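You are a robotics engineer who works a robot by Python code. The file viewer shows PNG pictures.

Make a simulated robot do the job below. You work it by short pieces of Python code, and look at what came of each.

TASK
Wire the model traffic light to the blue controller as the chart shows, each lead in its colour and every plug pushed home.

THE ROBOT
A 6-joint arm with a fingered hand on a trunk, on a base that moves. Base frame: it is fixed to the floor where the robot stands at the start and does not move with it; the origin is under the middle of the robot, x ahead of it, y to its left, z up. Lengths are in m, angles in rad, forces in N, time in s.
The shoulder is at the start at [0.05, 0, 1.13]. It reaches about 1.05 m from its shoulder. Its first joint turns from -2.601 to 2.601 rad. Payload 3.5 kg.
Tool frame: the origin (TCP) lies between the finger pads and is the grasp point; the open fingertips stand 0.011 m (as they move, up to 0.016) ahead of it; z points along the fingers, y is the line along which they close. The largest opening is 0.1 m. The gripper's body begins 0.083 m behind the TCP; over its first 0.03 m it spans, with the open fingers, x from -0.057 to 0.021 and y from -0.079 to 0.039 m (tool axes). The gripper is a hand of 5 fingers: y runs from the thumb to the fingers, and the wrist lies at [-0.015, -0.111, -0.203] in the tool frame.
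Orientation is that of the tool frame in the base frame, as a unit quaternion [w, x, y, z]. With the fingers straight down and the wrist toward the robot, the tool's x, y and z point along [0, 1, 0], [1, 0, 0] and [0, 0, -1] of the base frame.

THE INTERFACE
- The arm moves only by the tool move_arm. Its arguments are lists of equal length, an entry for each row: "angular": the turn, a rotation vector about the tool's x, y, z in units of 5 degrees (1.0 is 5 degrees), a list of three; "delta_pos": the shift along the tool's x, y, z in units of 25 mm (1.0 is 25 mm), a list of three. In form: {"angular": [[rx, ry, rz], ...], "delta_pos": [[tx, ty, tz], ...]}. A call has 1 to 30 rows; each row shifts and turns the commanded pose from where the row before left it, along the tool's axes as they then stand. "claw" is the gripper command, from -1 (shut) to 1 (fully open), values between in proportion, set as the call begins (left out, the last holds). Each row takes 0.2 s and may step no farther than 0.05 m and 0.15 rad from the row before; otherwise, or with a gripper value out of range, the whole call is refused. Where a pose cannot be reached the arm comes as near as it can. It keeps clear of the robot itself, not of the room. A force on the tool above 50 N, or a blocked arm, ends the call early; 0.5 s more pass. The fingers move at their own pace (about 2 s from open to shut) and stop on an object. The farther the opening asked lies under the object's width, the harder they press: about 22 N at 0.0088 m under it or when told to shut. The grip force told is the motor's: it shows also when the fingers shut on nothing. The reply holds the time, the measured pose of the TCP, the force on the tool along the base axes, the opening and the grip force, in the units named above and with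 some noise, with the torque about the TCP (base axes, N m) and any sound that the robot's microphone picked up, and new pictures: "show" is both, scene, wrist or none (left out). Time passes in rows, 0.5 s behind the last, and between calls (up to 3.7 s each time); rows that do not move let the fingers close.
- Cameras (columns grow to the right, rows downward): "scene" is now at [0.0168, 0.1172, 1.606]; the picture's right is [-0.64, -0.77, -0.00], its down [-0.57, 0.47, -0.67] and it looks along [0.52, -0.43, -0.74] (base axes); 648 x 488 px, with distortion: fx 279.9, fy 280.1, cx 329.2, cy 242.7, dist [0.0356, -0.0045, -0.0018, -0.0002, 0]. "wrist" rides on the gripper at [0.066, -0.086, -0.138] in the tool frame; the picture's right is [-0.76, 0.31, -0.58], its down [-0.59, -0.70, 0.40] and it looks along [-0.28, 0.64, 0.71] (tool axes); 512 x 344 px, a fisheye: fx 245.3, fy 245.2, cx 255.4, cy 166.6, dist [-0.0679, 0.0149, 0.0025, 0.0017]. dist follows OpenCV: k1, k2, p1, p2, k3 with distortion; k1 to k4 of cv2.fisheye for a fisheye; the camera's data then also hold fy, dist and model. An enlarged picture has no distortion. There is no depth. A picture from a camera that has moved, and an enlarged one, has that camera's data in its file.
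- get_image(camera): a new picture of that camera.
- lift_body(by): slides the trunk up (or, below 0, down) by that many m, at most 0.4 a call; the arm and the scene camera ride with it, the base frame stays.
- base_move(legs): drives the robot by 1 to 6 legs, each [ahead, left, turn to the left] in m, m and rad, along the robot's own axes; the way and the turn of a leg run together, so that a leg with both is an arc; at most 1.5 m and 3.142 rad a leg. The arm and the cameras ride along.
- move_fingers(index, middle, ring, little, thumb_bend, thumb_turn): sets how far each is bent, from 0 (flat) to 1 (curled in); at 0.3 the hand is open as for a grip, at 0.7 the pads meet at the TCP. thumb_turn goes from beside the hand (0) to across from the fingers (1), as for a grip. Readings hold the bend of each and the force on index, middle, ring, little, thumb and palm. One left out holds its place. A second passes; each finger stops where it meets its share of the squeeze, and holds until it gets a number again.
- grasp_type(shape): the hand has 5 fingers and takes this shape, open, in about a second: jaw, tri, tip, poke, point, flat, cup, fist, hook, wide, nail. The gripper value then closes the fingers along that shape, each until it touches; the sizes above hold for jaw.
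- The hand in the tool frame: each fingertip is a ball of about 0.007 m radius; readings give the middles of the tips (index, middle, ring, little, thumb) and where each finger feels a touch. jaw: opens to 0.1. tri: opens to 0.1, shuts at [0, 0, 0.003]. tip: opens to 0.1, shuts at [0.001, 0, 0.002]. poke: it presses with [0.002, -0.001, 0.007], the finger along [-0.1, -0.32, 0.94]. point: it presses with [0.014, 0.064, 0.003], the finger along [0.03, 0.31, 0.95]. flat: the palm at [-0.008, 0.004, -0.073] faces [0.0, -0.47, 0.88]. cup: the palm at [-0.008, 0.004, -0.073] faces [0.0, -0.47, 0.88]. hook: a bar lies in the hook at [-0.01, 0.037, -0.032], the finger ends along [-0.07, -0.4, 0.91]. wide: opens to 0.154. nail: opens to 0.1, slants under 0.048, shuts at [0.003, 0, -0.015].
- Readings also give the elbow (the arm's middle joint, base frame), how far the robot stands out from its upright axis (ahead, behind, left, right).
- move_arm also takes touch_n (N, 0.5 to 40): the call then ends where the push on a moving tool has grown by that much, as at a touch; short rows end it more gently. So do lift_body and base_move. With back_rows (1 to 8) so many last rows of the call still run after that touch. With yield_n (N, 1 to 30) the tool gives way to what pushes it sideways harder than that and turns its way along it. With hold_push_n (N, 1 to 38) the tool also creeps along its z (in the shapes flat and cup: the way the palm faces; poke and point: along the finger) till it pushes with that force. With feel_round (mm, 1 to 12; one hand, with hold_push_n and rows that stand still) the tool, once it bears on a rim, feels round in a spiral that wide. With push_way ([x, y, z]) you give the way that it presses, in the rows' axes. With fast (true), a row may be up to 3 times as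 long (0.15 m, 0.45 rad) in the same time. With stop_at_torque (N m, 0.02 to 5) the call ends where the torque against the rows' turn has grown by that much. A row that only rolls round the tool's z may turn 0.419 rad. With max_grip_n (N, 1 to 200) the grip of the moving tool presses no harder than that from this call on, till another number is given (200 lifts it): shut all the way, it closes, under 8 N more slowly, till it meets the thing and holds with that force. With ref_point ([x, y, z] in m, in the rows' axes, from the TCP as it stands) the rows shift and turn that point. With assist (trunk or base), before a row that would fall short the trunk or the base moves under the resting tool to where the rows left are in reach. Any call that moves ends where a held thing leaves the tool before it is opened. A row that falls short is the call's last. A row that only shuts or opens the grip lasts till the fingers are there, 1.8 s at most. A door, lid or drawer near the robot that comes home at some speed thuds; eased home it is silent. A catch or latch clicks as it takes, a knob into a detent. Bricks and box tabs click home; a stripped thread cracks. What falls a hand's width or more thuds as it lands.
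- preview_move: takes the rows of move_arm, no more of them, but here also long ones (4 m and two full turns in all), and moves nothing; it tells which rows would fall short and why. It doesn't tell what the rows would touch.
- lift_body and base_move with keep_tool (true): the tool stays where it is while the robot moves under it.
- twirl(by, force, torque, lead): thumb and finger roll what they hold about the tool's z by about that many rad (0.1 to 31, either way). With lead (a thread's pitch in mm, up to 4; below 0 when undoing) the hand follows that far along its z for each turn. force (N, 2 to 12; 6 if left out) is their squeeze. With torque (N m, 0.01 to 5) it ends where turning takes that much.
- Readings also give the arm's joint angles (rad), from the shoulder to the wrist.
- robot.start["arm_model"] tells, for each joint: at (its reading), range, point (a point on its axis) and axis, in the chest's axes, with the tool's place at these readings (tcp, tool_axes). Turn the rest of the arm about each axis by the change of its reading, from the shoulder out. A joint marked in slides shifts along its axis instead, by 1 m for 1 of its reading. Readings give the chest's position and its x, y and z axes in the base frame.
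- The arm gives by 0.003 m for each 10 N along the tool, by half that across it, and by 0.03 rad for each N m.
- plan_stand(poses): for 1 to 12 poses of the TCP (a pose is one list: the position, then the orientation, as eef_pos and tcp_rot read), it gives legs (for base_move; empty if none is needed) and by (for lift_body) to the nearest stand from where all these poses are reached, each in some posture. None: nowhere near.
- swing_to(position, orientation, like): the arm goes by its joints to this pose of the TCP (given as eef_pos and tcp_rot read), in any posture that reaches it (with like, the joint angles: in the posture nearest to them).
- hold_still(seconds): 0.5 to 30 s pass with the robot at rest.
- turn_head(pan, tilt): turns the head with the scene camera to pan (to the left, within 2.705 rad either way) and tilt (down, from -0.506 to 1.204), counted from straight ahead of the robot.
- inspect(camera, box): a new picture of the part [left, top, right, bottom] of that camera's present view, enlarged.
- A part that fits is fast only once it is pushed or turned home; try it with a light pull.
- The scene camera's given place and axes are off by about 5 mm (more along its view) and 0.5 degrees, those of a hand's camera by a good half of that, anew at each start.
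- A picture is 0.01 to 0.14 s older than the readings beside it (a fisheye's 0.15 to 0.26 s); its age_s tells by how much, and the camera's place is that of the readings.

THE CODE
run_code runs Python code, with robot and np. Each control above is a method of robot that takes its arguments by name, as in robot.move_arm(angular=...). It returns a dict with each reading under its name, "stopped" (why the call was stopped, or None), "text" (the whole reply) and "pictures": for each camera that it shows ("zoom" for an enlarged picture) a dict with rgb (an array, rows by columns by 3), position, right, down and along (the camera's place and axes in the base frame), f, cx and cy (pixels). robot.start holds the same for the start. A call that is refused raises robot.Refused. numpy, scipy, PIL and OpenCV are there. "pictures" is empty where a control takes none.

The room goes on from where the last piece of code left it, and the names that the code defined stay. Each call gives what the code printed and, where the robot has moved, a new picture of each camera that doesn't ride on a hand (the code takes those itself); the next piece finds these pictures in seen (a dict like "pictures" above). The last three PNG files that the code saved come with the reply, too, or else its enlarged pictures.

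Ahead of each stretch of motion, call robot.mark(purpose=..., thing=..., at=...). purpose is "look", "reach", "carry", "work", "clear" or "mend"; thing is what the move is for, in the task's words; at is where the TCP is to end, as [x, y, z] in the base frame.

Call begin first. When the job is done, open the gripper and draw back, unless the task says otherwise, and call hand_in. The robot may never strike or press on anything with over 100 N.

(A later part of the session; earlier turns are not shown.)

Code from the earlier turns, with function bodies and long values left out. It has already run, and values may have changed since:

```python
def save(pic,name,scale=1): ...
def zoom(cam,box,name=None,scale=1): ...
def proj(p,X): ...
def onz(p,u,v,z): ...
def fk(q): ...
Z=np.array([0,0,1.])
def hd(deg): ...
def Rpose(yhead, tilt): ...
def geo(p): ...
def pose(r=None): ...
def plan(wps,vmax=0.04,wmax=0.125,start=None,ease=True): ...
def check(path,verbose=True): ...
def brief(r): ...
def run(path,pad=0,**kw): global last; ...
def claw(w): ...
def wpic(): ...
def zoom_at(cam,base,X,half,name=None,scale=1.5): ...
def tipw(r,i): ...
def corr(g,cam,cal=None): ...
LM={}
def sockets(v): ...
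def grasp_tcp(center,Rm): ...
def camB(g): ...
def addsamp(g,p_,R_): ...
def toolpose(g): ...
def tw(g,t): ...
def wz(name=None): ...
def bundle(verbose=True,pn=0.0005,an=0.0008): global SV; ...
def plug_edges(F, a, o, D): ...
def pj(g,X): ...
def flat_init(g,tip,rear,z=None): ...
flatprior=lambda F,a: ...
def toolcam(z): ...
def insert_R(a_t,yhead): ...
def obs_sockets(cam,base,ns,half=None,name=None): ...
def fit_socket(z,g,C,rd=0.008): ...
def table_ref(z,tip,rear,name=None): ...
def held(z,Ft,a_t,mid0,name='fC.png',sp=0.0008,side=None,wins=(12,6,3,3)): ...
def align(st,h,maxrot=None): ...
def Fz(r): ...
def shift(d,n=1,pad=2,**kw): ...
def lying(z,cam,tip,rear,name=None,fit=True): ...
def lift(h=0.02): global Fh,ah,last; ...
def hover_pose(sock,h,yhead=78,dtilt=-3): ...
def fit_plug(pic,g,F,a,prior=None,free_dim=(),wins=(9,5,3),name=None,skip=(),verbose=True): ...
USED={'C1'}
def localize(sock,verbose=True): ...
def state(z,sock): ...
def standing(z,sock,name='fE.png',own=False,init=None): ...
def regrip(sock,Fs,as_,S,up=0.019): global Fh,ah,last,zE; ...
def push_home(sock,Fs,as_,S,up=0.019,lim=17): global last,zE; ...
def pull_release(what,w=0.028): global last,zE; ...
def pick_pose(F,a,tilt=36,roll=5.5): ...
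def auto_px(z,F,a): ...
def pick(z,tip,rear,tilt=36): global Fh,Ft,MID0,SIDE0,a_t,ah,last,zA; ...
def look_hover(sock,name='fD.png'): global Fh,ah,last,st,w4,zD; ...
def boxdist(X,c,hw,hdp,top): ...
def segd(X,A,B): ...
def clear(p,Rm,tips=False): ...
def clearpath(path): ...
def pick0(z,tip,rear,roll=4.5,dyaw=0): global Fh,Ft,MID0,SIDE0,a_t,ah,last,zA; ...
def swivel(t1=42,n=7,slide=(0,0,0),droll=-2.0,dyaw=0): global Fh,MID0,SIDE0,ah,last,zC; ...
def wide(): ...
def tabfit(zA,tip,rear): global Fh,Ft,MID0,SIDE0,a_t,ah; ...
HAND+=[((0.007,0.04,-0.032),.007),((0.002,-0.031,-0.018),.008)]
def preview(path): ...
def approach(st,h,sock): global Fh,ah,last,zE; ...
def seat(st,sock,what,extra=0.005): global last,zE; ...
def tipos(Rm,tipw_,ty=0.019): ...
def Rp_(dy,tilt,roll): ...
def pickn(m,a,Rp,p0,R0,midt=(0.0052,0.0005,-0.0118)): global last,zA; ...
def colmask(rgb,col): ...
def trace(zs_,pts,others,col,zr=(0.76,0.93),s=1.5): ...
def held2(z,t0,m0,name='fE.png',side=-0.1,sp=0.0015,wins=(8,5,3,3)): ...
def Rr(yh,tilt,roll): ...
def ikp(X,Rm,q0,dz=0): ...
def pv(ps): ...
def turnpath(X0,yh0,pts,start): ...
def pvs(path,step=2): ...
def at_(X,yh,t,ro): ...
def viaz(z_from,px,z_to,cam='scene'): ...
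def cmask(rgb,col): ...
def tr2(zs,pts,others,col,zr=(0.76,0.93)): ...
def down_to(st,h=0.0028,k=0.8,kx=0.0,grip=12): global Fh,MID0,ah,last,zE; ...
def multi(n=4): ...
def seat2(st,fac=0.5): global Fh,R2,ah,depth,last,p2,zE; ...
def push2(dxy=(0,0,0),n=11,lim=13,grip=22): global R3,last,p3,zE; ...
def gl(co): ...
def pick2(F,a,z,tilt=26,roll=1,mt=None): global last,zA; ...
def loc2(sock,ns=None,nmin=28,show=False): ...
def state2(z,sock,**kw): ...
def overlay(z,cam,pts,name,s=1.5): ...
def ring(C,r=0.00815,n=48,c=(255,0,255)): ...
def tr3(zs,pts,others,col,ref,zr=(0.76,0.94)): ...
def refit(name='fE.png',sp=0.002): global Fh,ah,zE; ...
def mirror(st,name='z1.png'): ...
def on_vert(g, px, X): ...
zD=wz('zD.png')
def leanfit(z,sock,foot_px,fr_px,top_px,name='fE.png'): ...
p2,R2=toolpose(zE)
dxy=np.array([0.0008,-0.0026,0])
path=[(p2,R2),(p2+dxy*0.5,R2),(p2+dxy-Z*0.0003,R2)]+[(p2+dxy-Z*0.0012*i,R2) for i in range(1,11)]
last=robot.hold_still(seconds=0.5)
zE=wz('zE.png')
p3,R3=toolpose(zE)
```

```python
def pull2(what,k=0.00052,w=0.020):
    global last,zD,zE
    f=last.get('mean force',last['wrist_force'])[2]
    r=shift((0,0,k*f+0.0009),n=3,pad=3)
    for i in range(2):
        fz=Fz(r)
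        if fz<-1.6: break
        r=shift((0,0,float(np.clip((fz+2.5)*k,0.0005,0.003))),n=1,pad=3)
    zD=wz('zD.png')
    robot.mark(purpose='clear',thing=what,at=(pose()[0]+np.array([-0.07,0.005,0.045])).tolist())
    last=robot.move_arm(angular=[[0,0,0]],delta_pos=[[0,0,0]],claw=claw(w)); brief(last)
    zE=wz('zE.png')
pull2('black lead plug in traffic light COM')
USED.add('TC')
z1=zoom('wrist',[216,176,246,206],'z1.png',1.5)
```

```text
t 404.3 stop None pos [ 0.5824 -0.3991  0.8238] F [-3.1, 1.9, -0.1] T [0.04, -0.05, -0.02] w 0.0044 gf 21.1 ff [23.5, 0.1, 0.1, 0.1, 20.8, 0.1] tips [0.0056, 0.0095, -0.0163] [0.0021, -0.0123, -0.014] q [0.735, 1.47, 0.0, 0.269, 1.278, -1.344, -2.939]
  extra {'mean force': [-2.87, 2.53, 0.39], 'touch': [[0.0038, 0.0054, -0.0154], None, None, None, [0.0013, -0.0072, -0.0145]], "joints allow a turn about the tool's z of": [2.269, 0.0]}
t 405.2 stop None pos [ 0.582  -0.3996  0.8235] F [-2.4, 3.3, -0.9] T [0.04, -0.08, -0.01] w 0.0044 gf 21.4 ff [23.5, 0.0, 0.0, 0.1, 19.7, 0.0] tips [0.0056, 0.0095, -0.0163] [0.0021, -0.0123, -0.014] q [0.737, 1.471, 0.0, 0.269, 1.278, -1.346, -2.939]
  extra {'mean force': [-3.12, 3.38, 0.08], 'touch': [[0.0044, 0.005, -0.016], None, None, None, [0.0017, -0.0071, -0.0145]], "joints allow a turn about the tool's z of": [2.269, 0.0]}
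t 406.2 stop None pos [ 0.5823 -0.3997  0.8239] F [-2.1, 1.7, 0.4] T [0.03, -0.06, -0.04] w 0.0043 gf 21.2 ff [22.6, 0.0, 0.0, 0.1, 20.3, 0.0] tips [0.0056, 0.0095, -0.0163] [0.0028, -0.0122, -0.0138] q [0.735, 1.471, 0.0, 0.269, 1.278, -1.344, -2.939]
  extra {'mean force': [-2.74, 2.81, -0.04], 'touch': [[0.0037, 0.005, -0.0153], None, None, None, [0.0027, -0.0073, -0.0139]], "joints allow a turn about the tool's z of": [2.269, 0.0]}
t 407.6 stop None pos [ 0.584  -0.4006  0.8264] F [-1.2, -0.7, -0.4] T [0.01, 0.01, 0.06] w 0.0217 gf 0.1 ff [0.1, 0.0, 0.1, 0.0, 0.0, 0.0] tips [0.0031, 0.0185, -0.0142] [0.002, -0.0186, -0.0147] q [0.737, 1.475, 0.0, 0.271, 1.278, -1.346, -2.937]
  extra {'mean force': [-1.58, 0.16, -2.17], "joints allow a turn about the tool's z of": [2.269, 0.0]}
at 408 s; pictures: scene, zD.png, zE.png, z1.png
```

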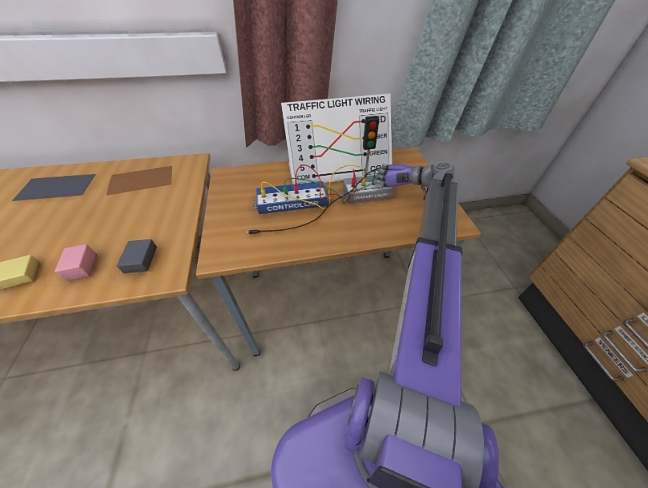

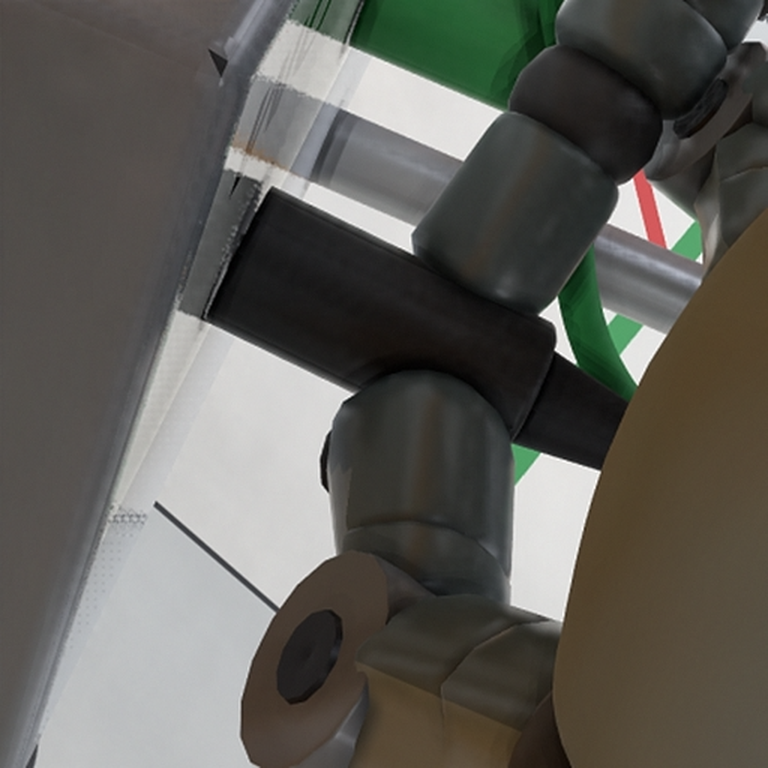

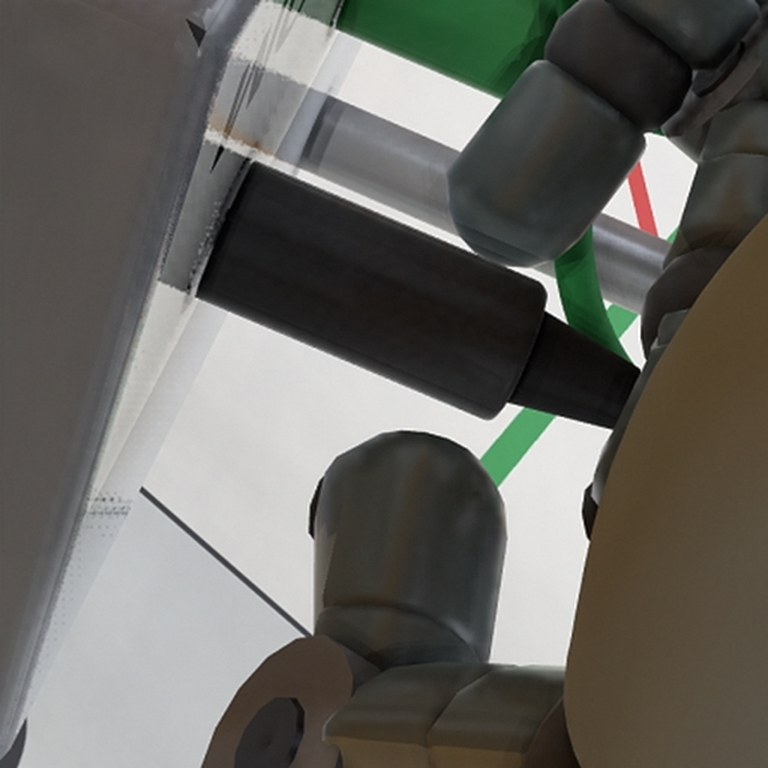

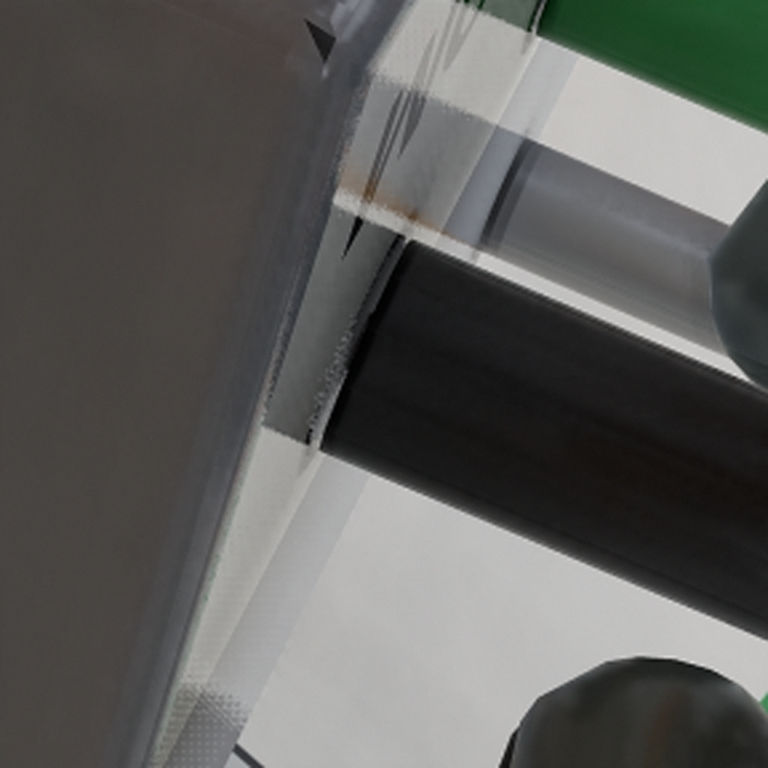

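```python
S0=robot.get_image(camera='scene')['pictures']['scene']
zA=zoom('scene',[220,150,460,330],'a.png',2)
zB=zoom_at('scene',S0,LM['CC']+[0,0,0.02],45,'b.png',1.5)
W0=wpic();save(W0,'c.png',2)
print(pose(),last['joint angles']); print(HAND); print(LM)
```

```text
(array([ 0.584 , -0.4006,  0.8264]), array([[-0.376 ,  0.0527,  0.9251],
       [ 0.017 ,  0.9986, -0.05  ],
       [-0.9265, -0.0031, -0.3763]])) [0.737, 1.475, 0.0, 0.271, 1.278, -1.346, -2.937]
[((0.004, 0.019, -0.0145), 0.007), ((0.006, 0.031, -0.025), 0.007), ((0.008, 0.049, -0.039), 0.009), ((0.012, 0.029, -0.076), 0.011), ((-0.0095, 0.031, -0.031), 0.009), ((-0.027, 0.029, -0.034), 0.009), ((-0.043, 0.025, -0.044), 0.009), ((-0.009, 0.029, -0.078), 0.011), ((-0.028, 0.029, -0.078), 0.011), ((-0.047, 0.027, -0.08), 0.011), ((-0.009, 0.005, -0.031), 0.008), ((-0.025, 0.0, -0.035), 0.008), ((-0.037, 0.0, -0.043), 0.008), ((0.002, -0.02, -0.0145), 0.008), ((0.002, -0.042, -0.022), 0.01), ((0.002, -0.055, -0.055), 0.012), ((0, -0.04, -0.08), 0.022), ((-0.02, 0.0, -0.11), 0.035), ((-0.015, -0.05, -0.125), 0.04), ((-0.015, -0.111, -0.203), 0.055), ((0.069, -0.093, -0.146), 0.02), ((0.007, 0.04, -0.032), 0.007), ((0.002, -0.031, -0.018), 0.008)]
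{'k1': array([0.5572, 0.2565, 0.7667]), 'k2': array([0.5414, 0.2198, 0.7669]), 'y1': array([0.5146, 0.1631, 0.7669]), 'y2': array([0.4743, 0.1618, 0.7668]), 'C1': array([0.6617, 0.0448, 0.8052]), 'C2': array([0.6534, 0.0056, 0.8052]), 'C3': array([ 0.645 , -0.0336,  0.8052]), 'C4': array([ 0.6366, -0.0727,  0.8052]), 'C5': array([ 0.6283, -0.1119,  0.8052]), 'CC': array([ 0.6199, -0.1511,  0.8052]), 'TR': array([ 0.5915, -0.2828,  0.8052]), 'TA': array([ 0.5832, -0.3219,  0.8052]), 'TG': array([ 0.5748, -0.3611,  0.8052]), 'TC': array([ 0.5665, -0.4003,  0.8052]), 'g1': array([ 0.4335, -0.2949,  0.7667]), 'g1b': array([ 0.4486, -0.3428,  0.7669]), 'g2b': array([ 0.4109, -0.3538,  0.7668])}
at 408 s; pictures: a.png, b.png, c.png
```

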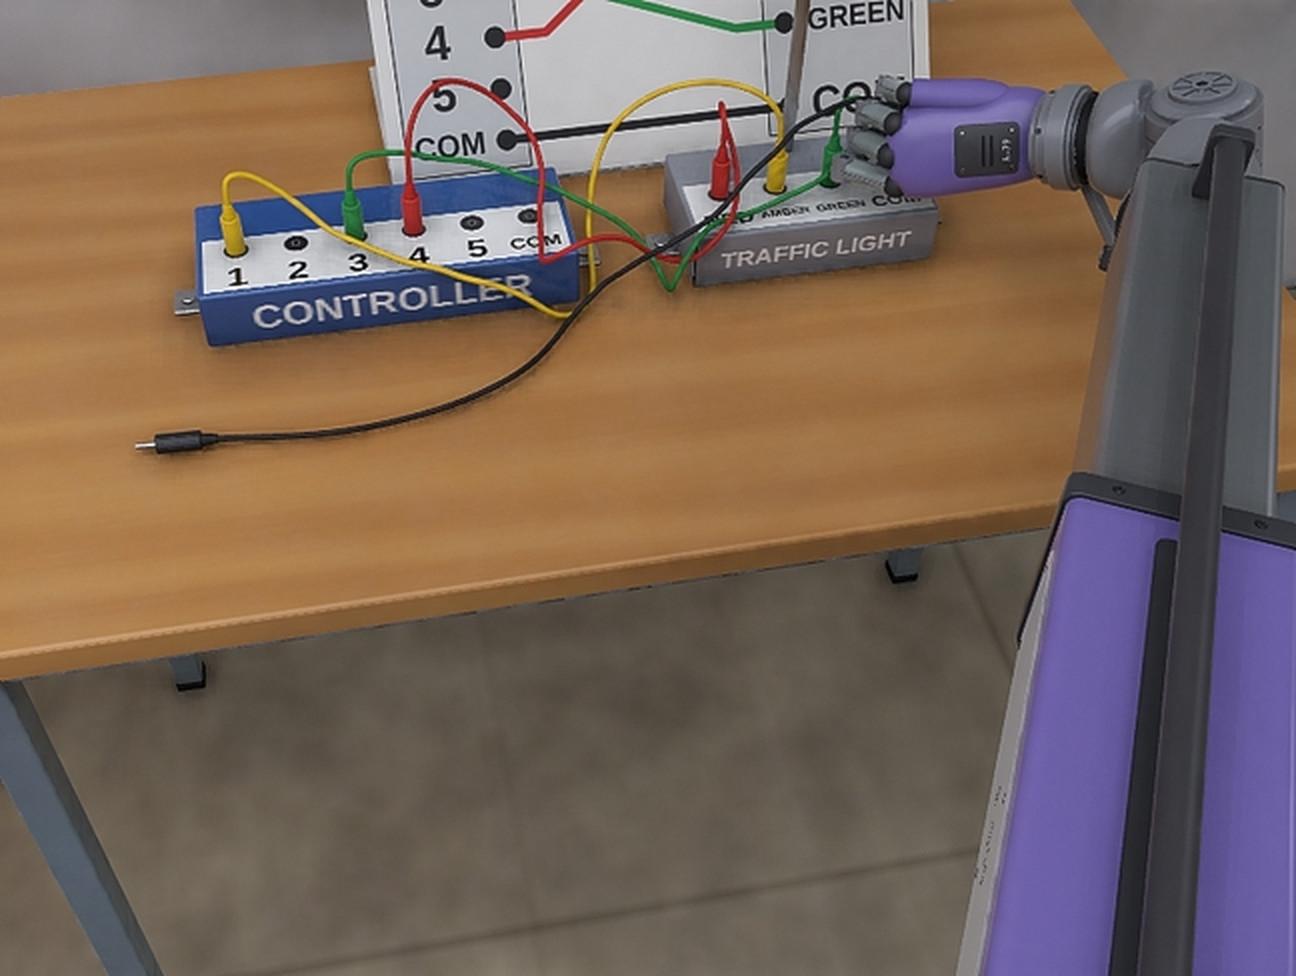

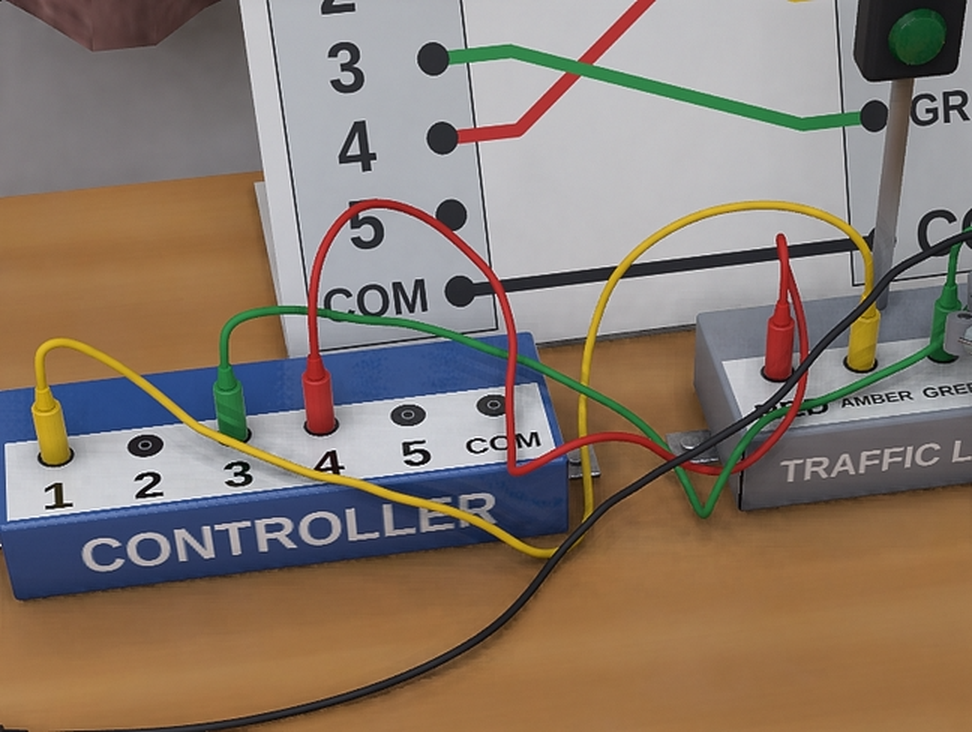

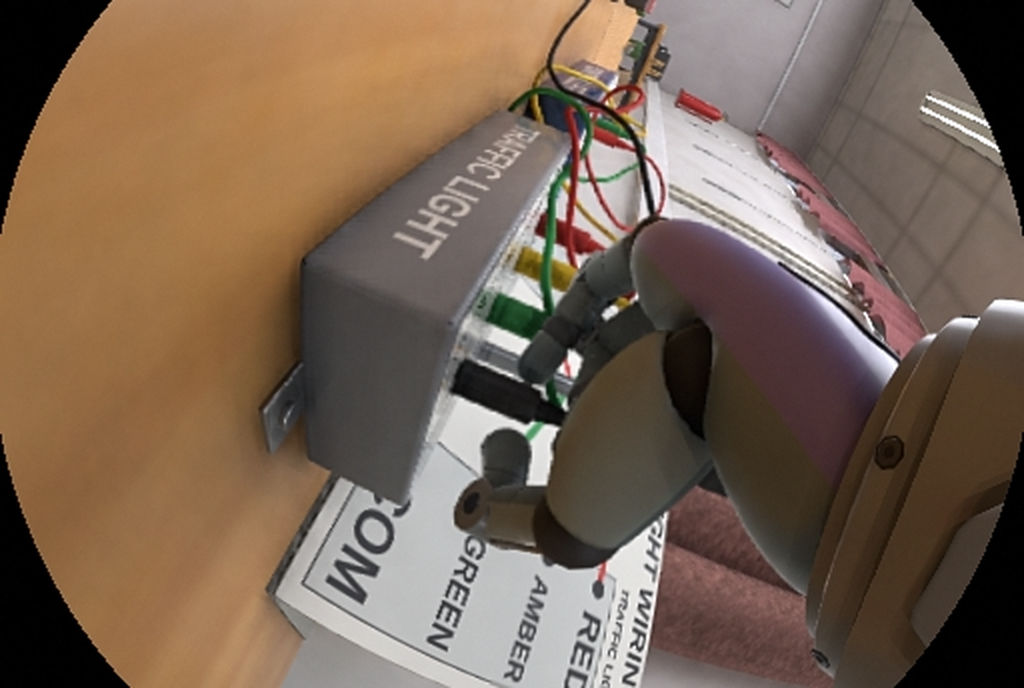

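```python
p0,R0=pose()
wa=[(p0-0.018*R0[:,2]+Z*0.004,R0),(p0-0.075*R0[:,2]+Z*0.02,Rpose(83,-63))]
path=plan(wa,vmax=0.025);print(check(path)[0]);clearpath(path)
robot.mark(purpose='clear',thing='black plug in the traffic light COM socket',at=[float(v) for v in wa[-1][0]])
r=run(path,touch_n=3.5)
S0=robot.get_image(camera='scene')['pictures']['scene']
zA=zoom('scene',[220,150,460,330],'a.png',2)
zB=zoom_at('scene',S0,LM['TC']+[0,0,0.02],30,'b.png',1.5)
W0=wpic();save(W0,'c.png',2)
```

```text
rows 5 min [ 0.74  1.47  0.    0.21  1.2  -1.38 -2.94] max [ 0.79  1.56  0.    0.27  1.28 -1.35 -2.78] maxstep [0.01 0.03 0.   0.02 0.03 0.01 0.06]
True
clear {'Tbox': (0.0161, 0, 0), 'TG': (0.0022, 4, 0), 'TC': (-0.0025, 10, 0)}
t 411.3 stop None pos [ 0.5132 -0.3964  0.8757] F [-0.4, -0.9, 0.3] T [-0.01, -0.03, 0.03] w 0.0205 gf 0.1 ff [0.1, 0.0, 0.0, 0.0, 0.0, 0.1] tips [0.0031, 0.0185, -0.0142] [0.002, -0.0186, -0.0147] q [0.787, 1.557, 0.0, 0.208, 1.203, -1.377, -2.787]
  extra {"joints allow a turn about the tool's z of": [2.269, -0.349]}
at 411 s; pictures: scene, a.png, b.png, c.png
```

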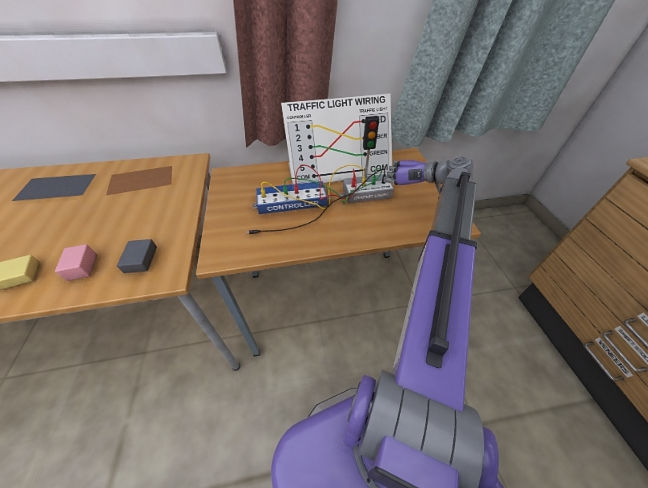

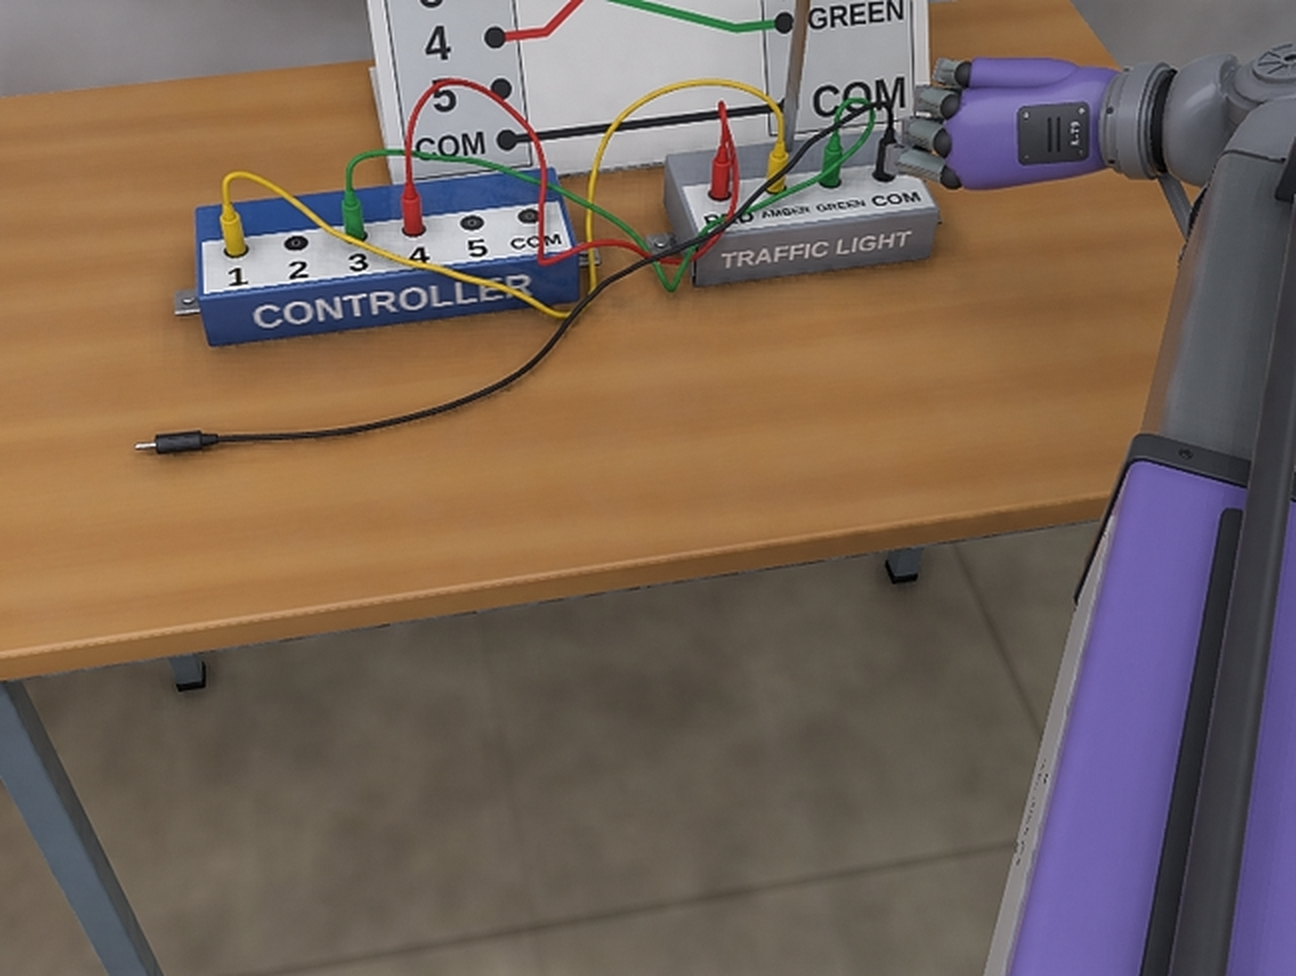

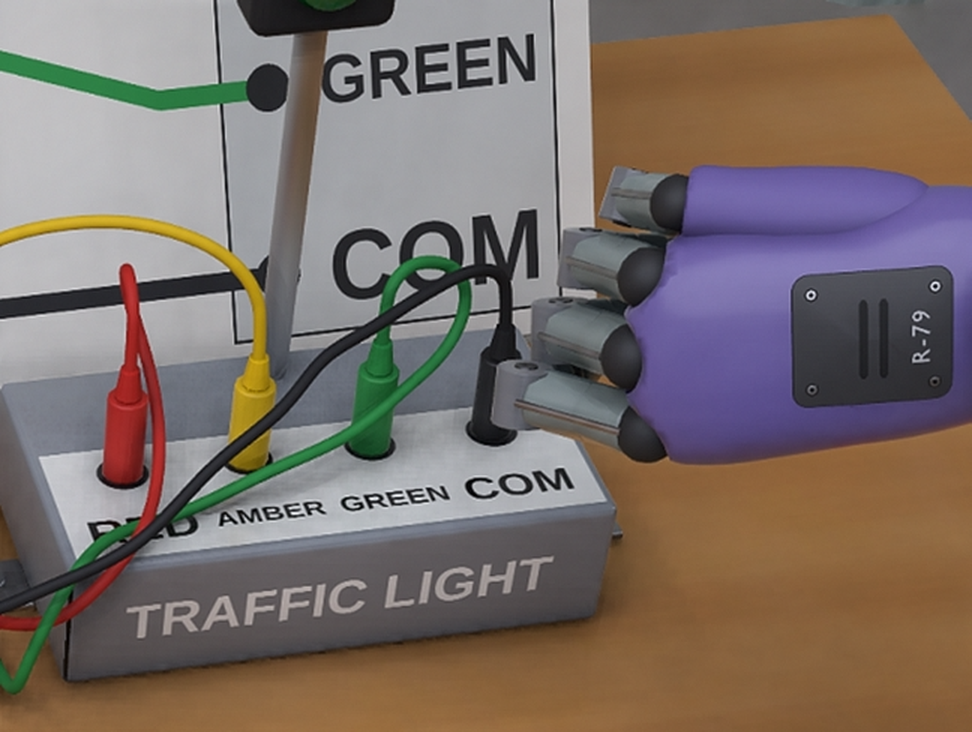

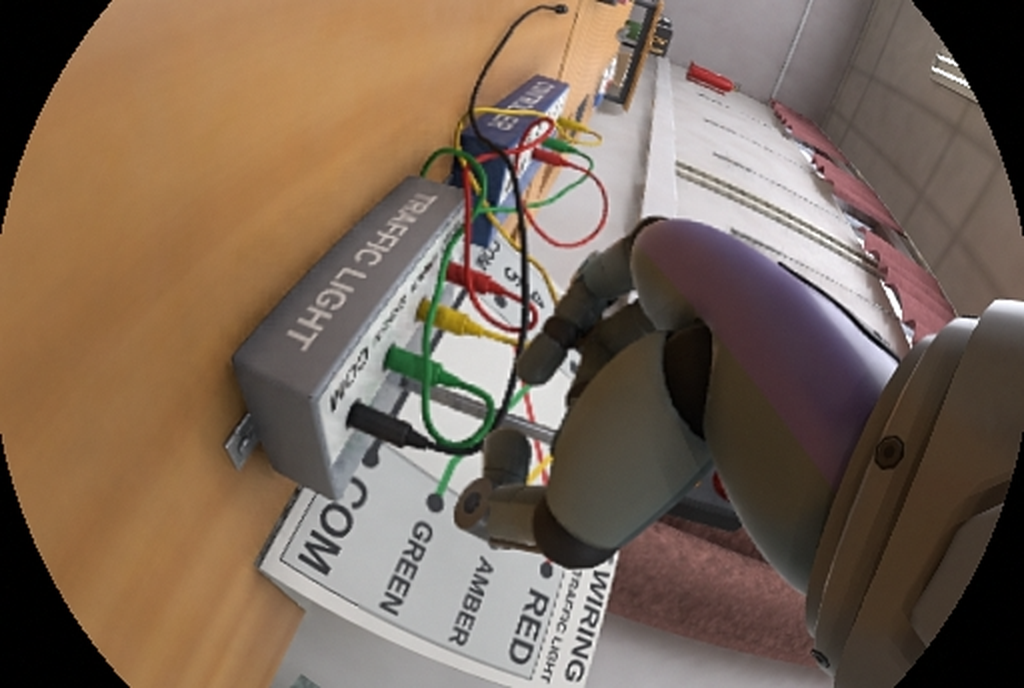

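```python
zB=zoom_at('scene',S0,LM['CC']+[0,0,0.02],28,'a.png',1.5)
wB=zoom_at('wrist',W0,LM['CC']+[0,0,0.02],45,'b.png',1.5)
wC=zoom_at('wrist',W0,LM['TC']+[0,0,0.005],29,'c.png',1.5)
g=corr(geo(wB),'wrist')
for n in ['CC','C5','C4']:
    print(n,proj(g,LM[n])[0]*1.5,proj(corr(geo(zB),'scene'),LM[n])[0]*1.5)
```

```text
CC [297.9725 389.6088] [492.1678 429.8084]
C5 [347.0802 319.0989] [354.7363 445.8249]
C4 [390.0917 257.342 ] [215.9851 461.9952]
at 411 s; pictures: a.png, b.png, c.png
```

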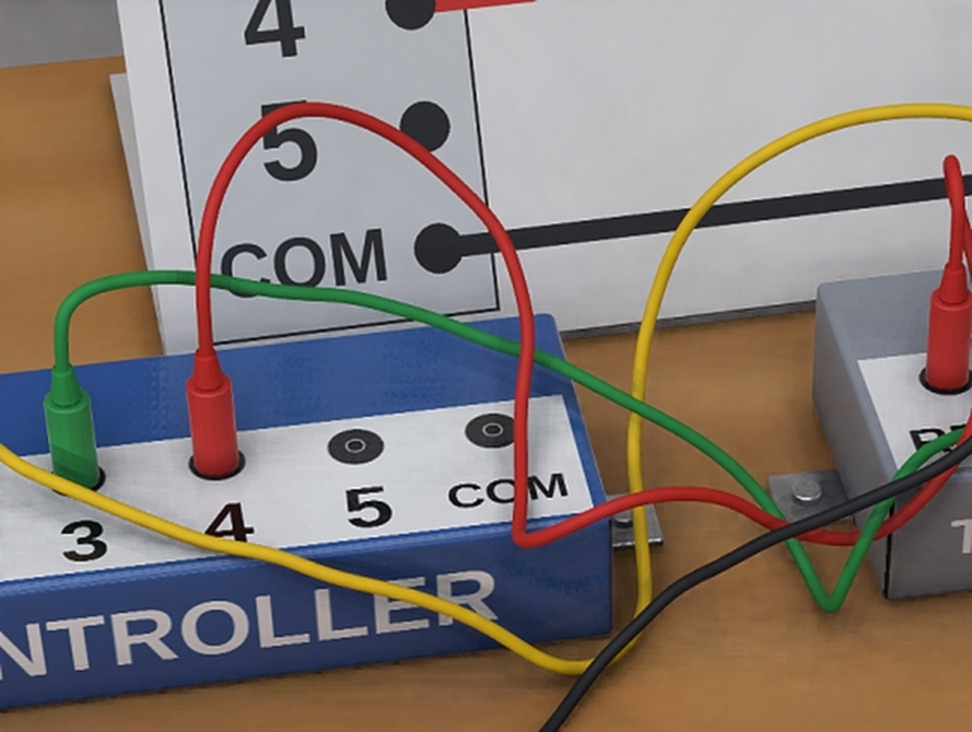

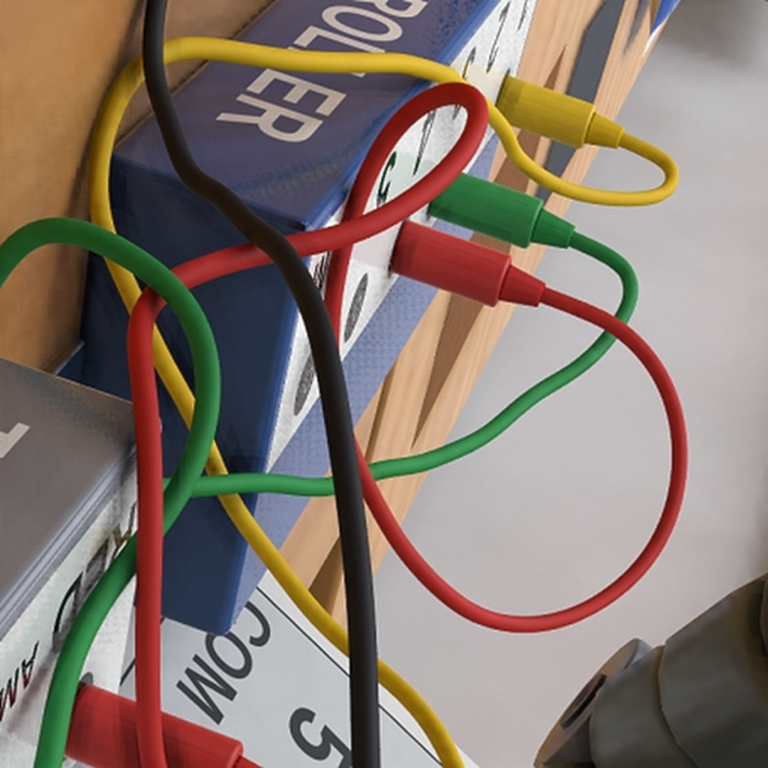

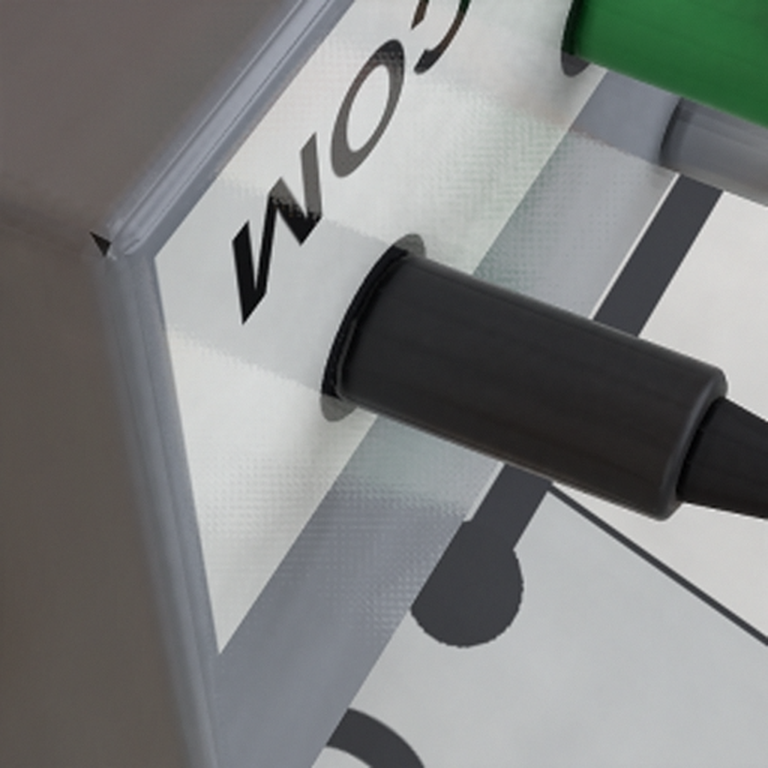

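```python
pr=[(204,300),(215,190),(260,125),(310,107),(380,125),(440,170),(490,215),(516,270),(527,320),(526,370),(521,420),(520,470),(520,510),(524,540),(560,530),(600,512),(650,497),(700,493),(740,507),(780,527),(830,540),(880,532)]
tr3(zB,pr,[(wB,'wrist')],'r','CC')
print()
pg=[(100,287),(180,277),(260,290),(350,296),(430,317),(490,340),(560,365),(610,392),(680,432),(740,478),(810,570),(830,605)]
tr3(zB,pg,[(wB,'wrist')],'g','CC')
print()
py=[(400,590),(470,617),(520,648),(580,668),(643,580),(635,450),(645,350),(680,230),(760,155)]
tr3(zB,py,[(wB,'wrist')],'y','CC')
```

```text
(204, 300) 0.0 behind/left/above mm [[138.0, 72.0, -43.0], [63.0, 76.0, 11.0], [-2.0, 79.0, 57.0]]
(215, 190) 0.0 behind/left/above mm [[160.0, 64.0, -17.0], [80.0, 68.0, 37.0], [12.0, 72.0, 82.0]]
(260, 125) 0.0 behind/left/above mm [[73.0, 54.0, 61.0], [31.0, 57.0, 89.0]]
(310, 107) 0.0 behind/left/above mm [[49.0, 41.0, 81.0]]
(380, 125) 0.0 behind/left/above mm [[38.0, 23.0, 80.0]]
(440, 170) 0.0 behind/left/above mm [[43.0, 6.0, 60.0], [3.0, 11.0, 87.0]]
(490, 215) 0.0 behind/left/above mm [[94.0, -15.0, 8.0], [34.0, -6.0, 49.0], [-15.0, 1.0, 83.0]]
(516, 270) 0.0 behind/left/above mm [[91.0, -22.0, -11.0], [25.0, -12.0, 36.0], [-30.0, -4.0, 75.0]]
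(527, 320) 0.0 behind/left/above mm [[88.0, -25.0, -28.0], [74.0, -22.0, -17.0], [14.0, -13.0, 26.0], [-38.0, -5.0, 65.0]]
(526, 370) 0.0 behind/left/above mm [[54.0, -19.0, -21.0], [-40.0, -4.0, 50.0]]
(521, 420) 0.0 behind/left/above mm [[35.0, -14.0, -25.0], [-39.0, -3.0, 33.0]]
(520, 470) 0.0 behind/left/above mm [[18.0, -10.0, -30.0], [-24.0, -4.0, 4.0], [-41.0, -2.0, 17.0]]
(520, 510) 0.0 behind/left/above mm [[4.0, -8.0, -34.0], [-38.0, -2.0, 0.0], [-65.0, 2.0, 23.0]]
(524, 540) 0.0 behind/left/above mm [[-8.0, -7.0, -35.0], [-23.0, -5.0, -23.0], [-64.0, 1.0, 11.0]]
(560, 530) 0.0 behind/left/above mm [[-9.0, -18.0, -32.0], [-30.0, -14.0, -15.0], [-58.0, -10.0, 8.0], [-73.0, -7.0, 21.0]]
(600, 512) 0.0 behind/left/above mm [[-9.0, -30.0, -28.0], [-44.0, -24.0, 1.0], [-53.0, -22.0, 8.0], [-74.0, -18.0, 26.0]]
(650, 497) 0.0 behind/left/above mm [[-12.0, -44.0, -22.0], [-62.0, -35.0, 19.0]]
(700, 493) 0.0 behind/left/above mm [[-18.0, -58.0, -18.0], [-56.0, -50.0, 13.0], [-67.0, -47.0, 23.0]]
(740, 507) 0.0 behind/left/above mm [[-29.0, -68.0, -16.0], [-63.0, -60.0, 12.0], [-85.0, -55.0, 31.0]]
(780, 527) 0.0 behind/left/above mm [[-41.0, -77.0, -15.0], [-58.0, -73.0, -1.0], [-80.0, -67.0, 18.0], [-93.0, -64.0, 29.0]]
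(830, 540) 0.0 behind/left/above mm [[-53.0, -89.0, -12.0], [-61.0, -86.0, -5.0], [-93.0, -78.0, 23.0]]
(880, 532) 0.0 behind/left/above mm [[-58.0, -102.0, -6.0], [-68.0, -99.0, 2.0], [-97.0, -91.0, 27.0]]

(100, 287) 0.0 behind/left/above mm [[67.0, 105.0, 17.0], [5.0, 106.0, 60.0]]
(180, 277) 0.0 behind/left/above mm [[27.0, 83.0, 45.0]]
(260, 290) 0.0 behind/left/above mm [[16.0, 62.0, 45.0]]
(350, 296) 0.0 behind/left/above mm [[5.0, 38.0, 48.0]]
(430, 317) 0.0 behind/left/above mm [[118.0, 2.0, -44.0], [11.0, 15.0, 33.0], [-8.0, 17.0, 48.0], [-24.0, 19.0, 59.0], [-30.0, 20.0, 64.0]]
(490, 340) 0.0 behind/left/above mm [[97.0, -14.0, -41.0], [10.0, -2.0, 24.0], [-41.0, 6.0, 62.0]]
(560, 365) 0.0 behind/left/above mm [[72.0, -32.0, -34.0], [9.0, -22.0, 13.0], [-53.0, -11.0, 60.0]]
(610, 392) 0.0 behind/left/above mm [[46.0, -43.0, -27.0], [3.0, -35.0, 6.0], [-59.0, -24.0, 54.0]]
(680, 432) 0.0 behind/left/above mm [[-1.0, -55.0, -8.0], [-66.0, -42.0, 44.0]]
(740, 478) 0.0 behind/left/above mm [[-31.0, -67.0, -3.0], [-74.0, -57.0, 32.0]]
(810, 570) 0.0 behind/left/above mm [[-58.0, -82.0, -18.0]]
(830, 605) 0.0 behind/left/above mm [[-57.0, -89.0, -32.0]]

(400, 590) 0.0 behind/left/above mm [[-59.0, 36.0, -6.0]]
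(470, 617) 0.0 behind/left/above mm [[-61.0, 17.0, -17.0]]
(520, 648) 0.0 behind/left/above mm [[-63.0, 3.0, -28.0]]
(580, 668) 0.0 behind/left/above mm [[-57.0, -15.0, -44.0], [-67.0, -13.0, -35.0]]
(643, 580) 0.0 behind/left/above mm [[-81.0, -29.0, 6.0]]
(635, 450) 0.0 behind/left/above mm [[-71.0, -29.0, 43.0], [-81.0, -27.0, 51.0]]
(645, 350) 0.0 behind/left/above mm [[13.0, -47.0, 12.0]]
(680, 230) 0.0 behind/left/above mm [[24.0, -60.0, 44.0]]
(760, 155) 24.9 behind/left/above mm [[18.0, -81.0, 71.0]]
at 411 s; pictures: none, as the robot has not moved
```

```python
gs=corr(geo(zB),'scene'); gw=corr(geo(wB),'wrist')
ow=np.array([305-298,385-389.6])/1.5
from scipy.interpolate import splprep,splev
def curve(P,n=300):
    P=np.array(P,float); tck,_=splprep(P.T,s=len(P)*1.0,k=3); return np.array(splev(np.linspace(0,1,n),tck)).T
def match(ps,pw,zr=(0.76,0.92)):
    cw=curve(pw)/1.5-ow; out=[]
    for (u,v) in ps:
        zz=np.arange(*zr,0.0005); X=np.array([onz(gs,u/1.5,v/1.5,z_) for z_ in zz]); uv=pj(gw,X)
        d=np.linalg.norm(uv[:,None]-cw[None],axis=2).min(1); j=d.argmin(); out.append(X[j])
        x=X[j]-LM['CC']; print((u,v),round(d[j],1),np.round(1000*np.array([x@hd(-12),x@hd(78),x[2]])))
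    return np.array(out)
RED1=match([(440,170),(490,215),(516,270),(527,320),(526,370),(521,420),(520,470),(520,505)],[(600,610),(520,624),(450,600),(400,545),(365,480),(345,410),(335,340),(338,280),(350,210),(380,145),(420,105)])
RED2=match([(524,540),(560,530),(600,512),(650,497),(700,493),(740,507),(780,527)],[(420,105),(460,90),(478,125),(450,175),(400,210),(330,238),(250,256),(190,275),(150,305),(141,380),(148,480)])
GRN=match([(260,290),(350,296),(430,317),(490,340),(560,365),(610,392),(680,432)],[(610,345),(560,378),(510,412),(475,440),(420,463),(370,472),(320,486),(260,483),(200,486),(165,486)])
```

```text
(440, 170) 0.8 [45.  6. 59.]
(490, 215) 0.7 [36. -7. 48.]
(516, 270) 0.2 [ 26. -12.  35.]
(527, 320) 0.7 [ 16. -13.  25.]
(526, 370) 0.9 [  5. -11.  16.]
(521, 420) 1.1 [-8. -7.  9.]
(520, 470) 0.4 [-24.  -4.   3.]
(520, 505) 0.7 [-37.  -2.   2.]
(524, 540) 0.1 [-69.   2.  15.]
(560, 530) 0.1 [ -7. -18. -34.]
(600, 512) 0.3 [-42. -24.  -0.]
(650, 497) 0.3 [-71. -33.  27.]
(700, 493) 0.2 [-73. -46.  27.]
(740, 507) 0.6 [-84. -55.  30.]
(780, 527) 0.5 [-58. -73.  -0.]
(260, 290) 0.1 [31. 61. 35.]
(350, 296) 2.3 [-13.  40.  61.]
(430, 317) 0.1 [14. 15. 31.]
(490, 340) 0.2 [12. -2. 22.]
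(560, 365) 0.6 [  9. -22.  13.]
(610, 392) 0.4 [  5. -36.   5.]
(680, 432) 0.8 [ -0. -55.  -9.]
at 411 s; pictures: none, as the robot has not moved
```

```python
BLK=match([(548,728),(600,665),(680,585),(790,530),(900,487),(968,449)],[(155,0),(155,80),(185,170),(240,215),(295,265),(330,350),(350,480),(362,620),(365,765)])
def B(b,l,u): return LM['CC']+hd(-12)*b/1000+hd(78)*l/1000+Z*u/1000
def toB(X):
    x=np.atleast_2d(X)-LM['CC']; return np.round(1000*np.c_[x@hd(-12),x@hd(78),x[:,2]],1)
# rest of the black lead from the whole pictures
zT=zoom_at('scene',S0,LM['TA']+[0,0,0.02],30,'a.png',1.5)
wT=zoom_at('wrist',W0,LM['TA']+[0,0,0.03],80,'b.png',1.5)
```

```text
(548, 728) 39.4 [-79.  -2. -45.]
(600, 665) 1.0 [-64. -20. -38.]
(680, 585) 0.9 [-55. -45. -19.]
(790, 530) 0.2 [-64. -74.   3.]
(900, 487) 0.9 [ -70. -103.   19.]
(968, 449) 1.4 [ -70. -122.   29.]
at 411 s; pictures: a.png, b.png
```

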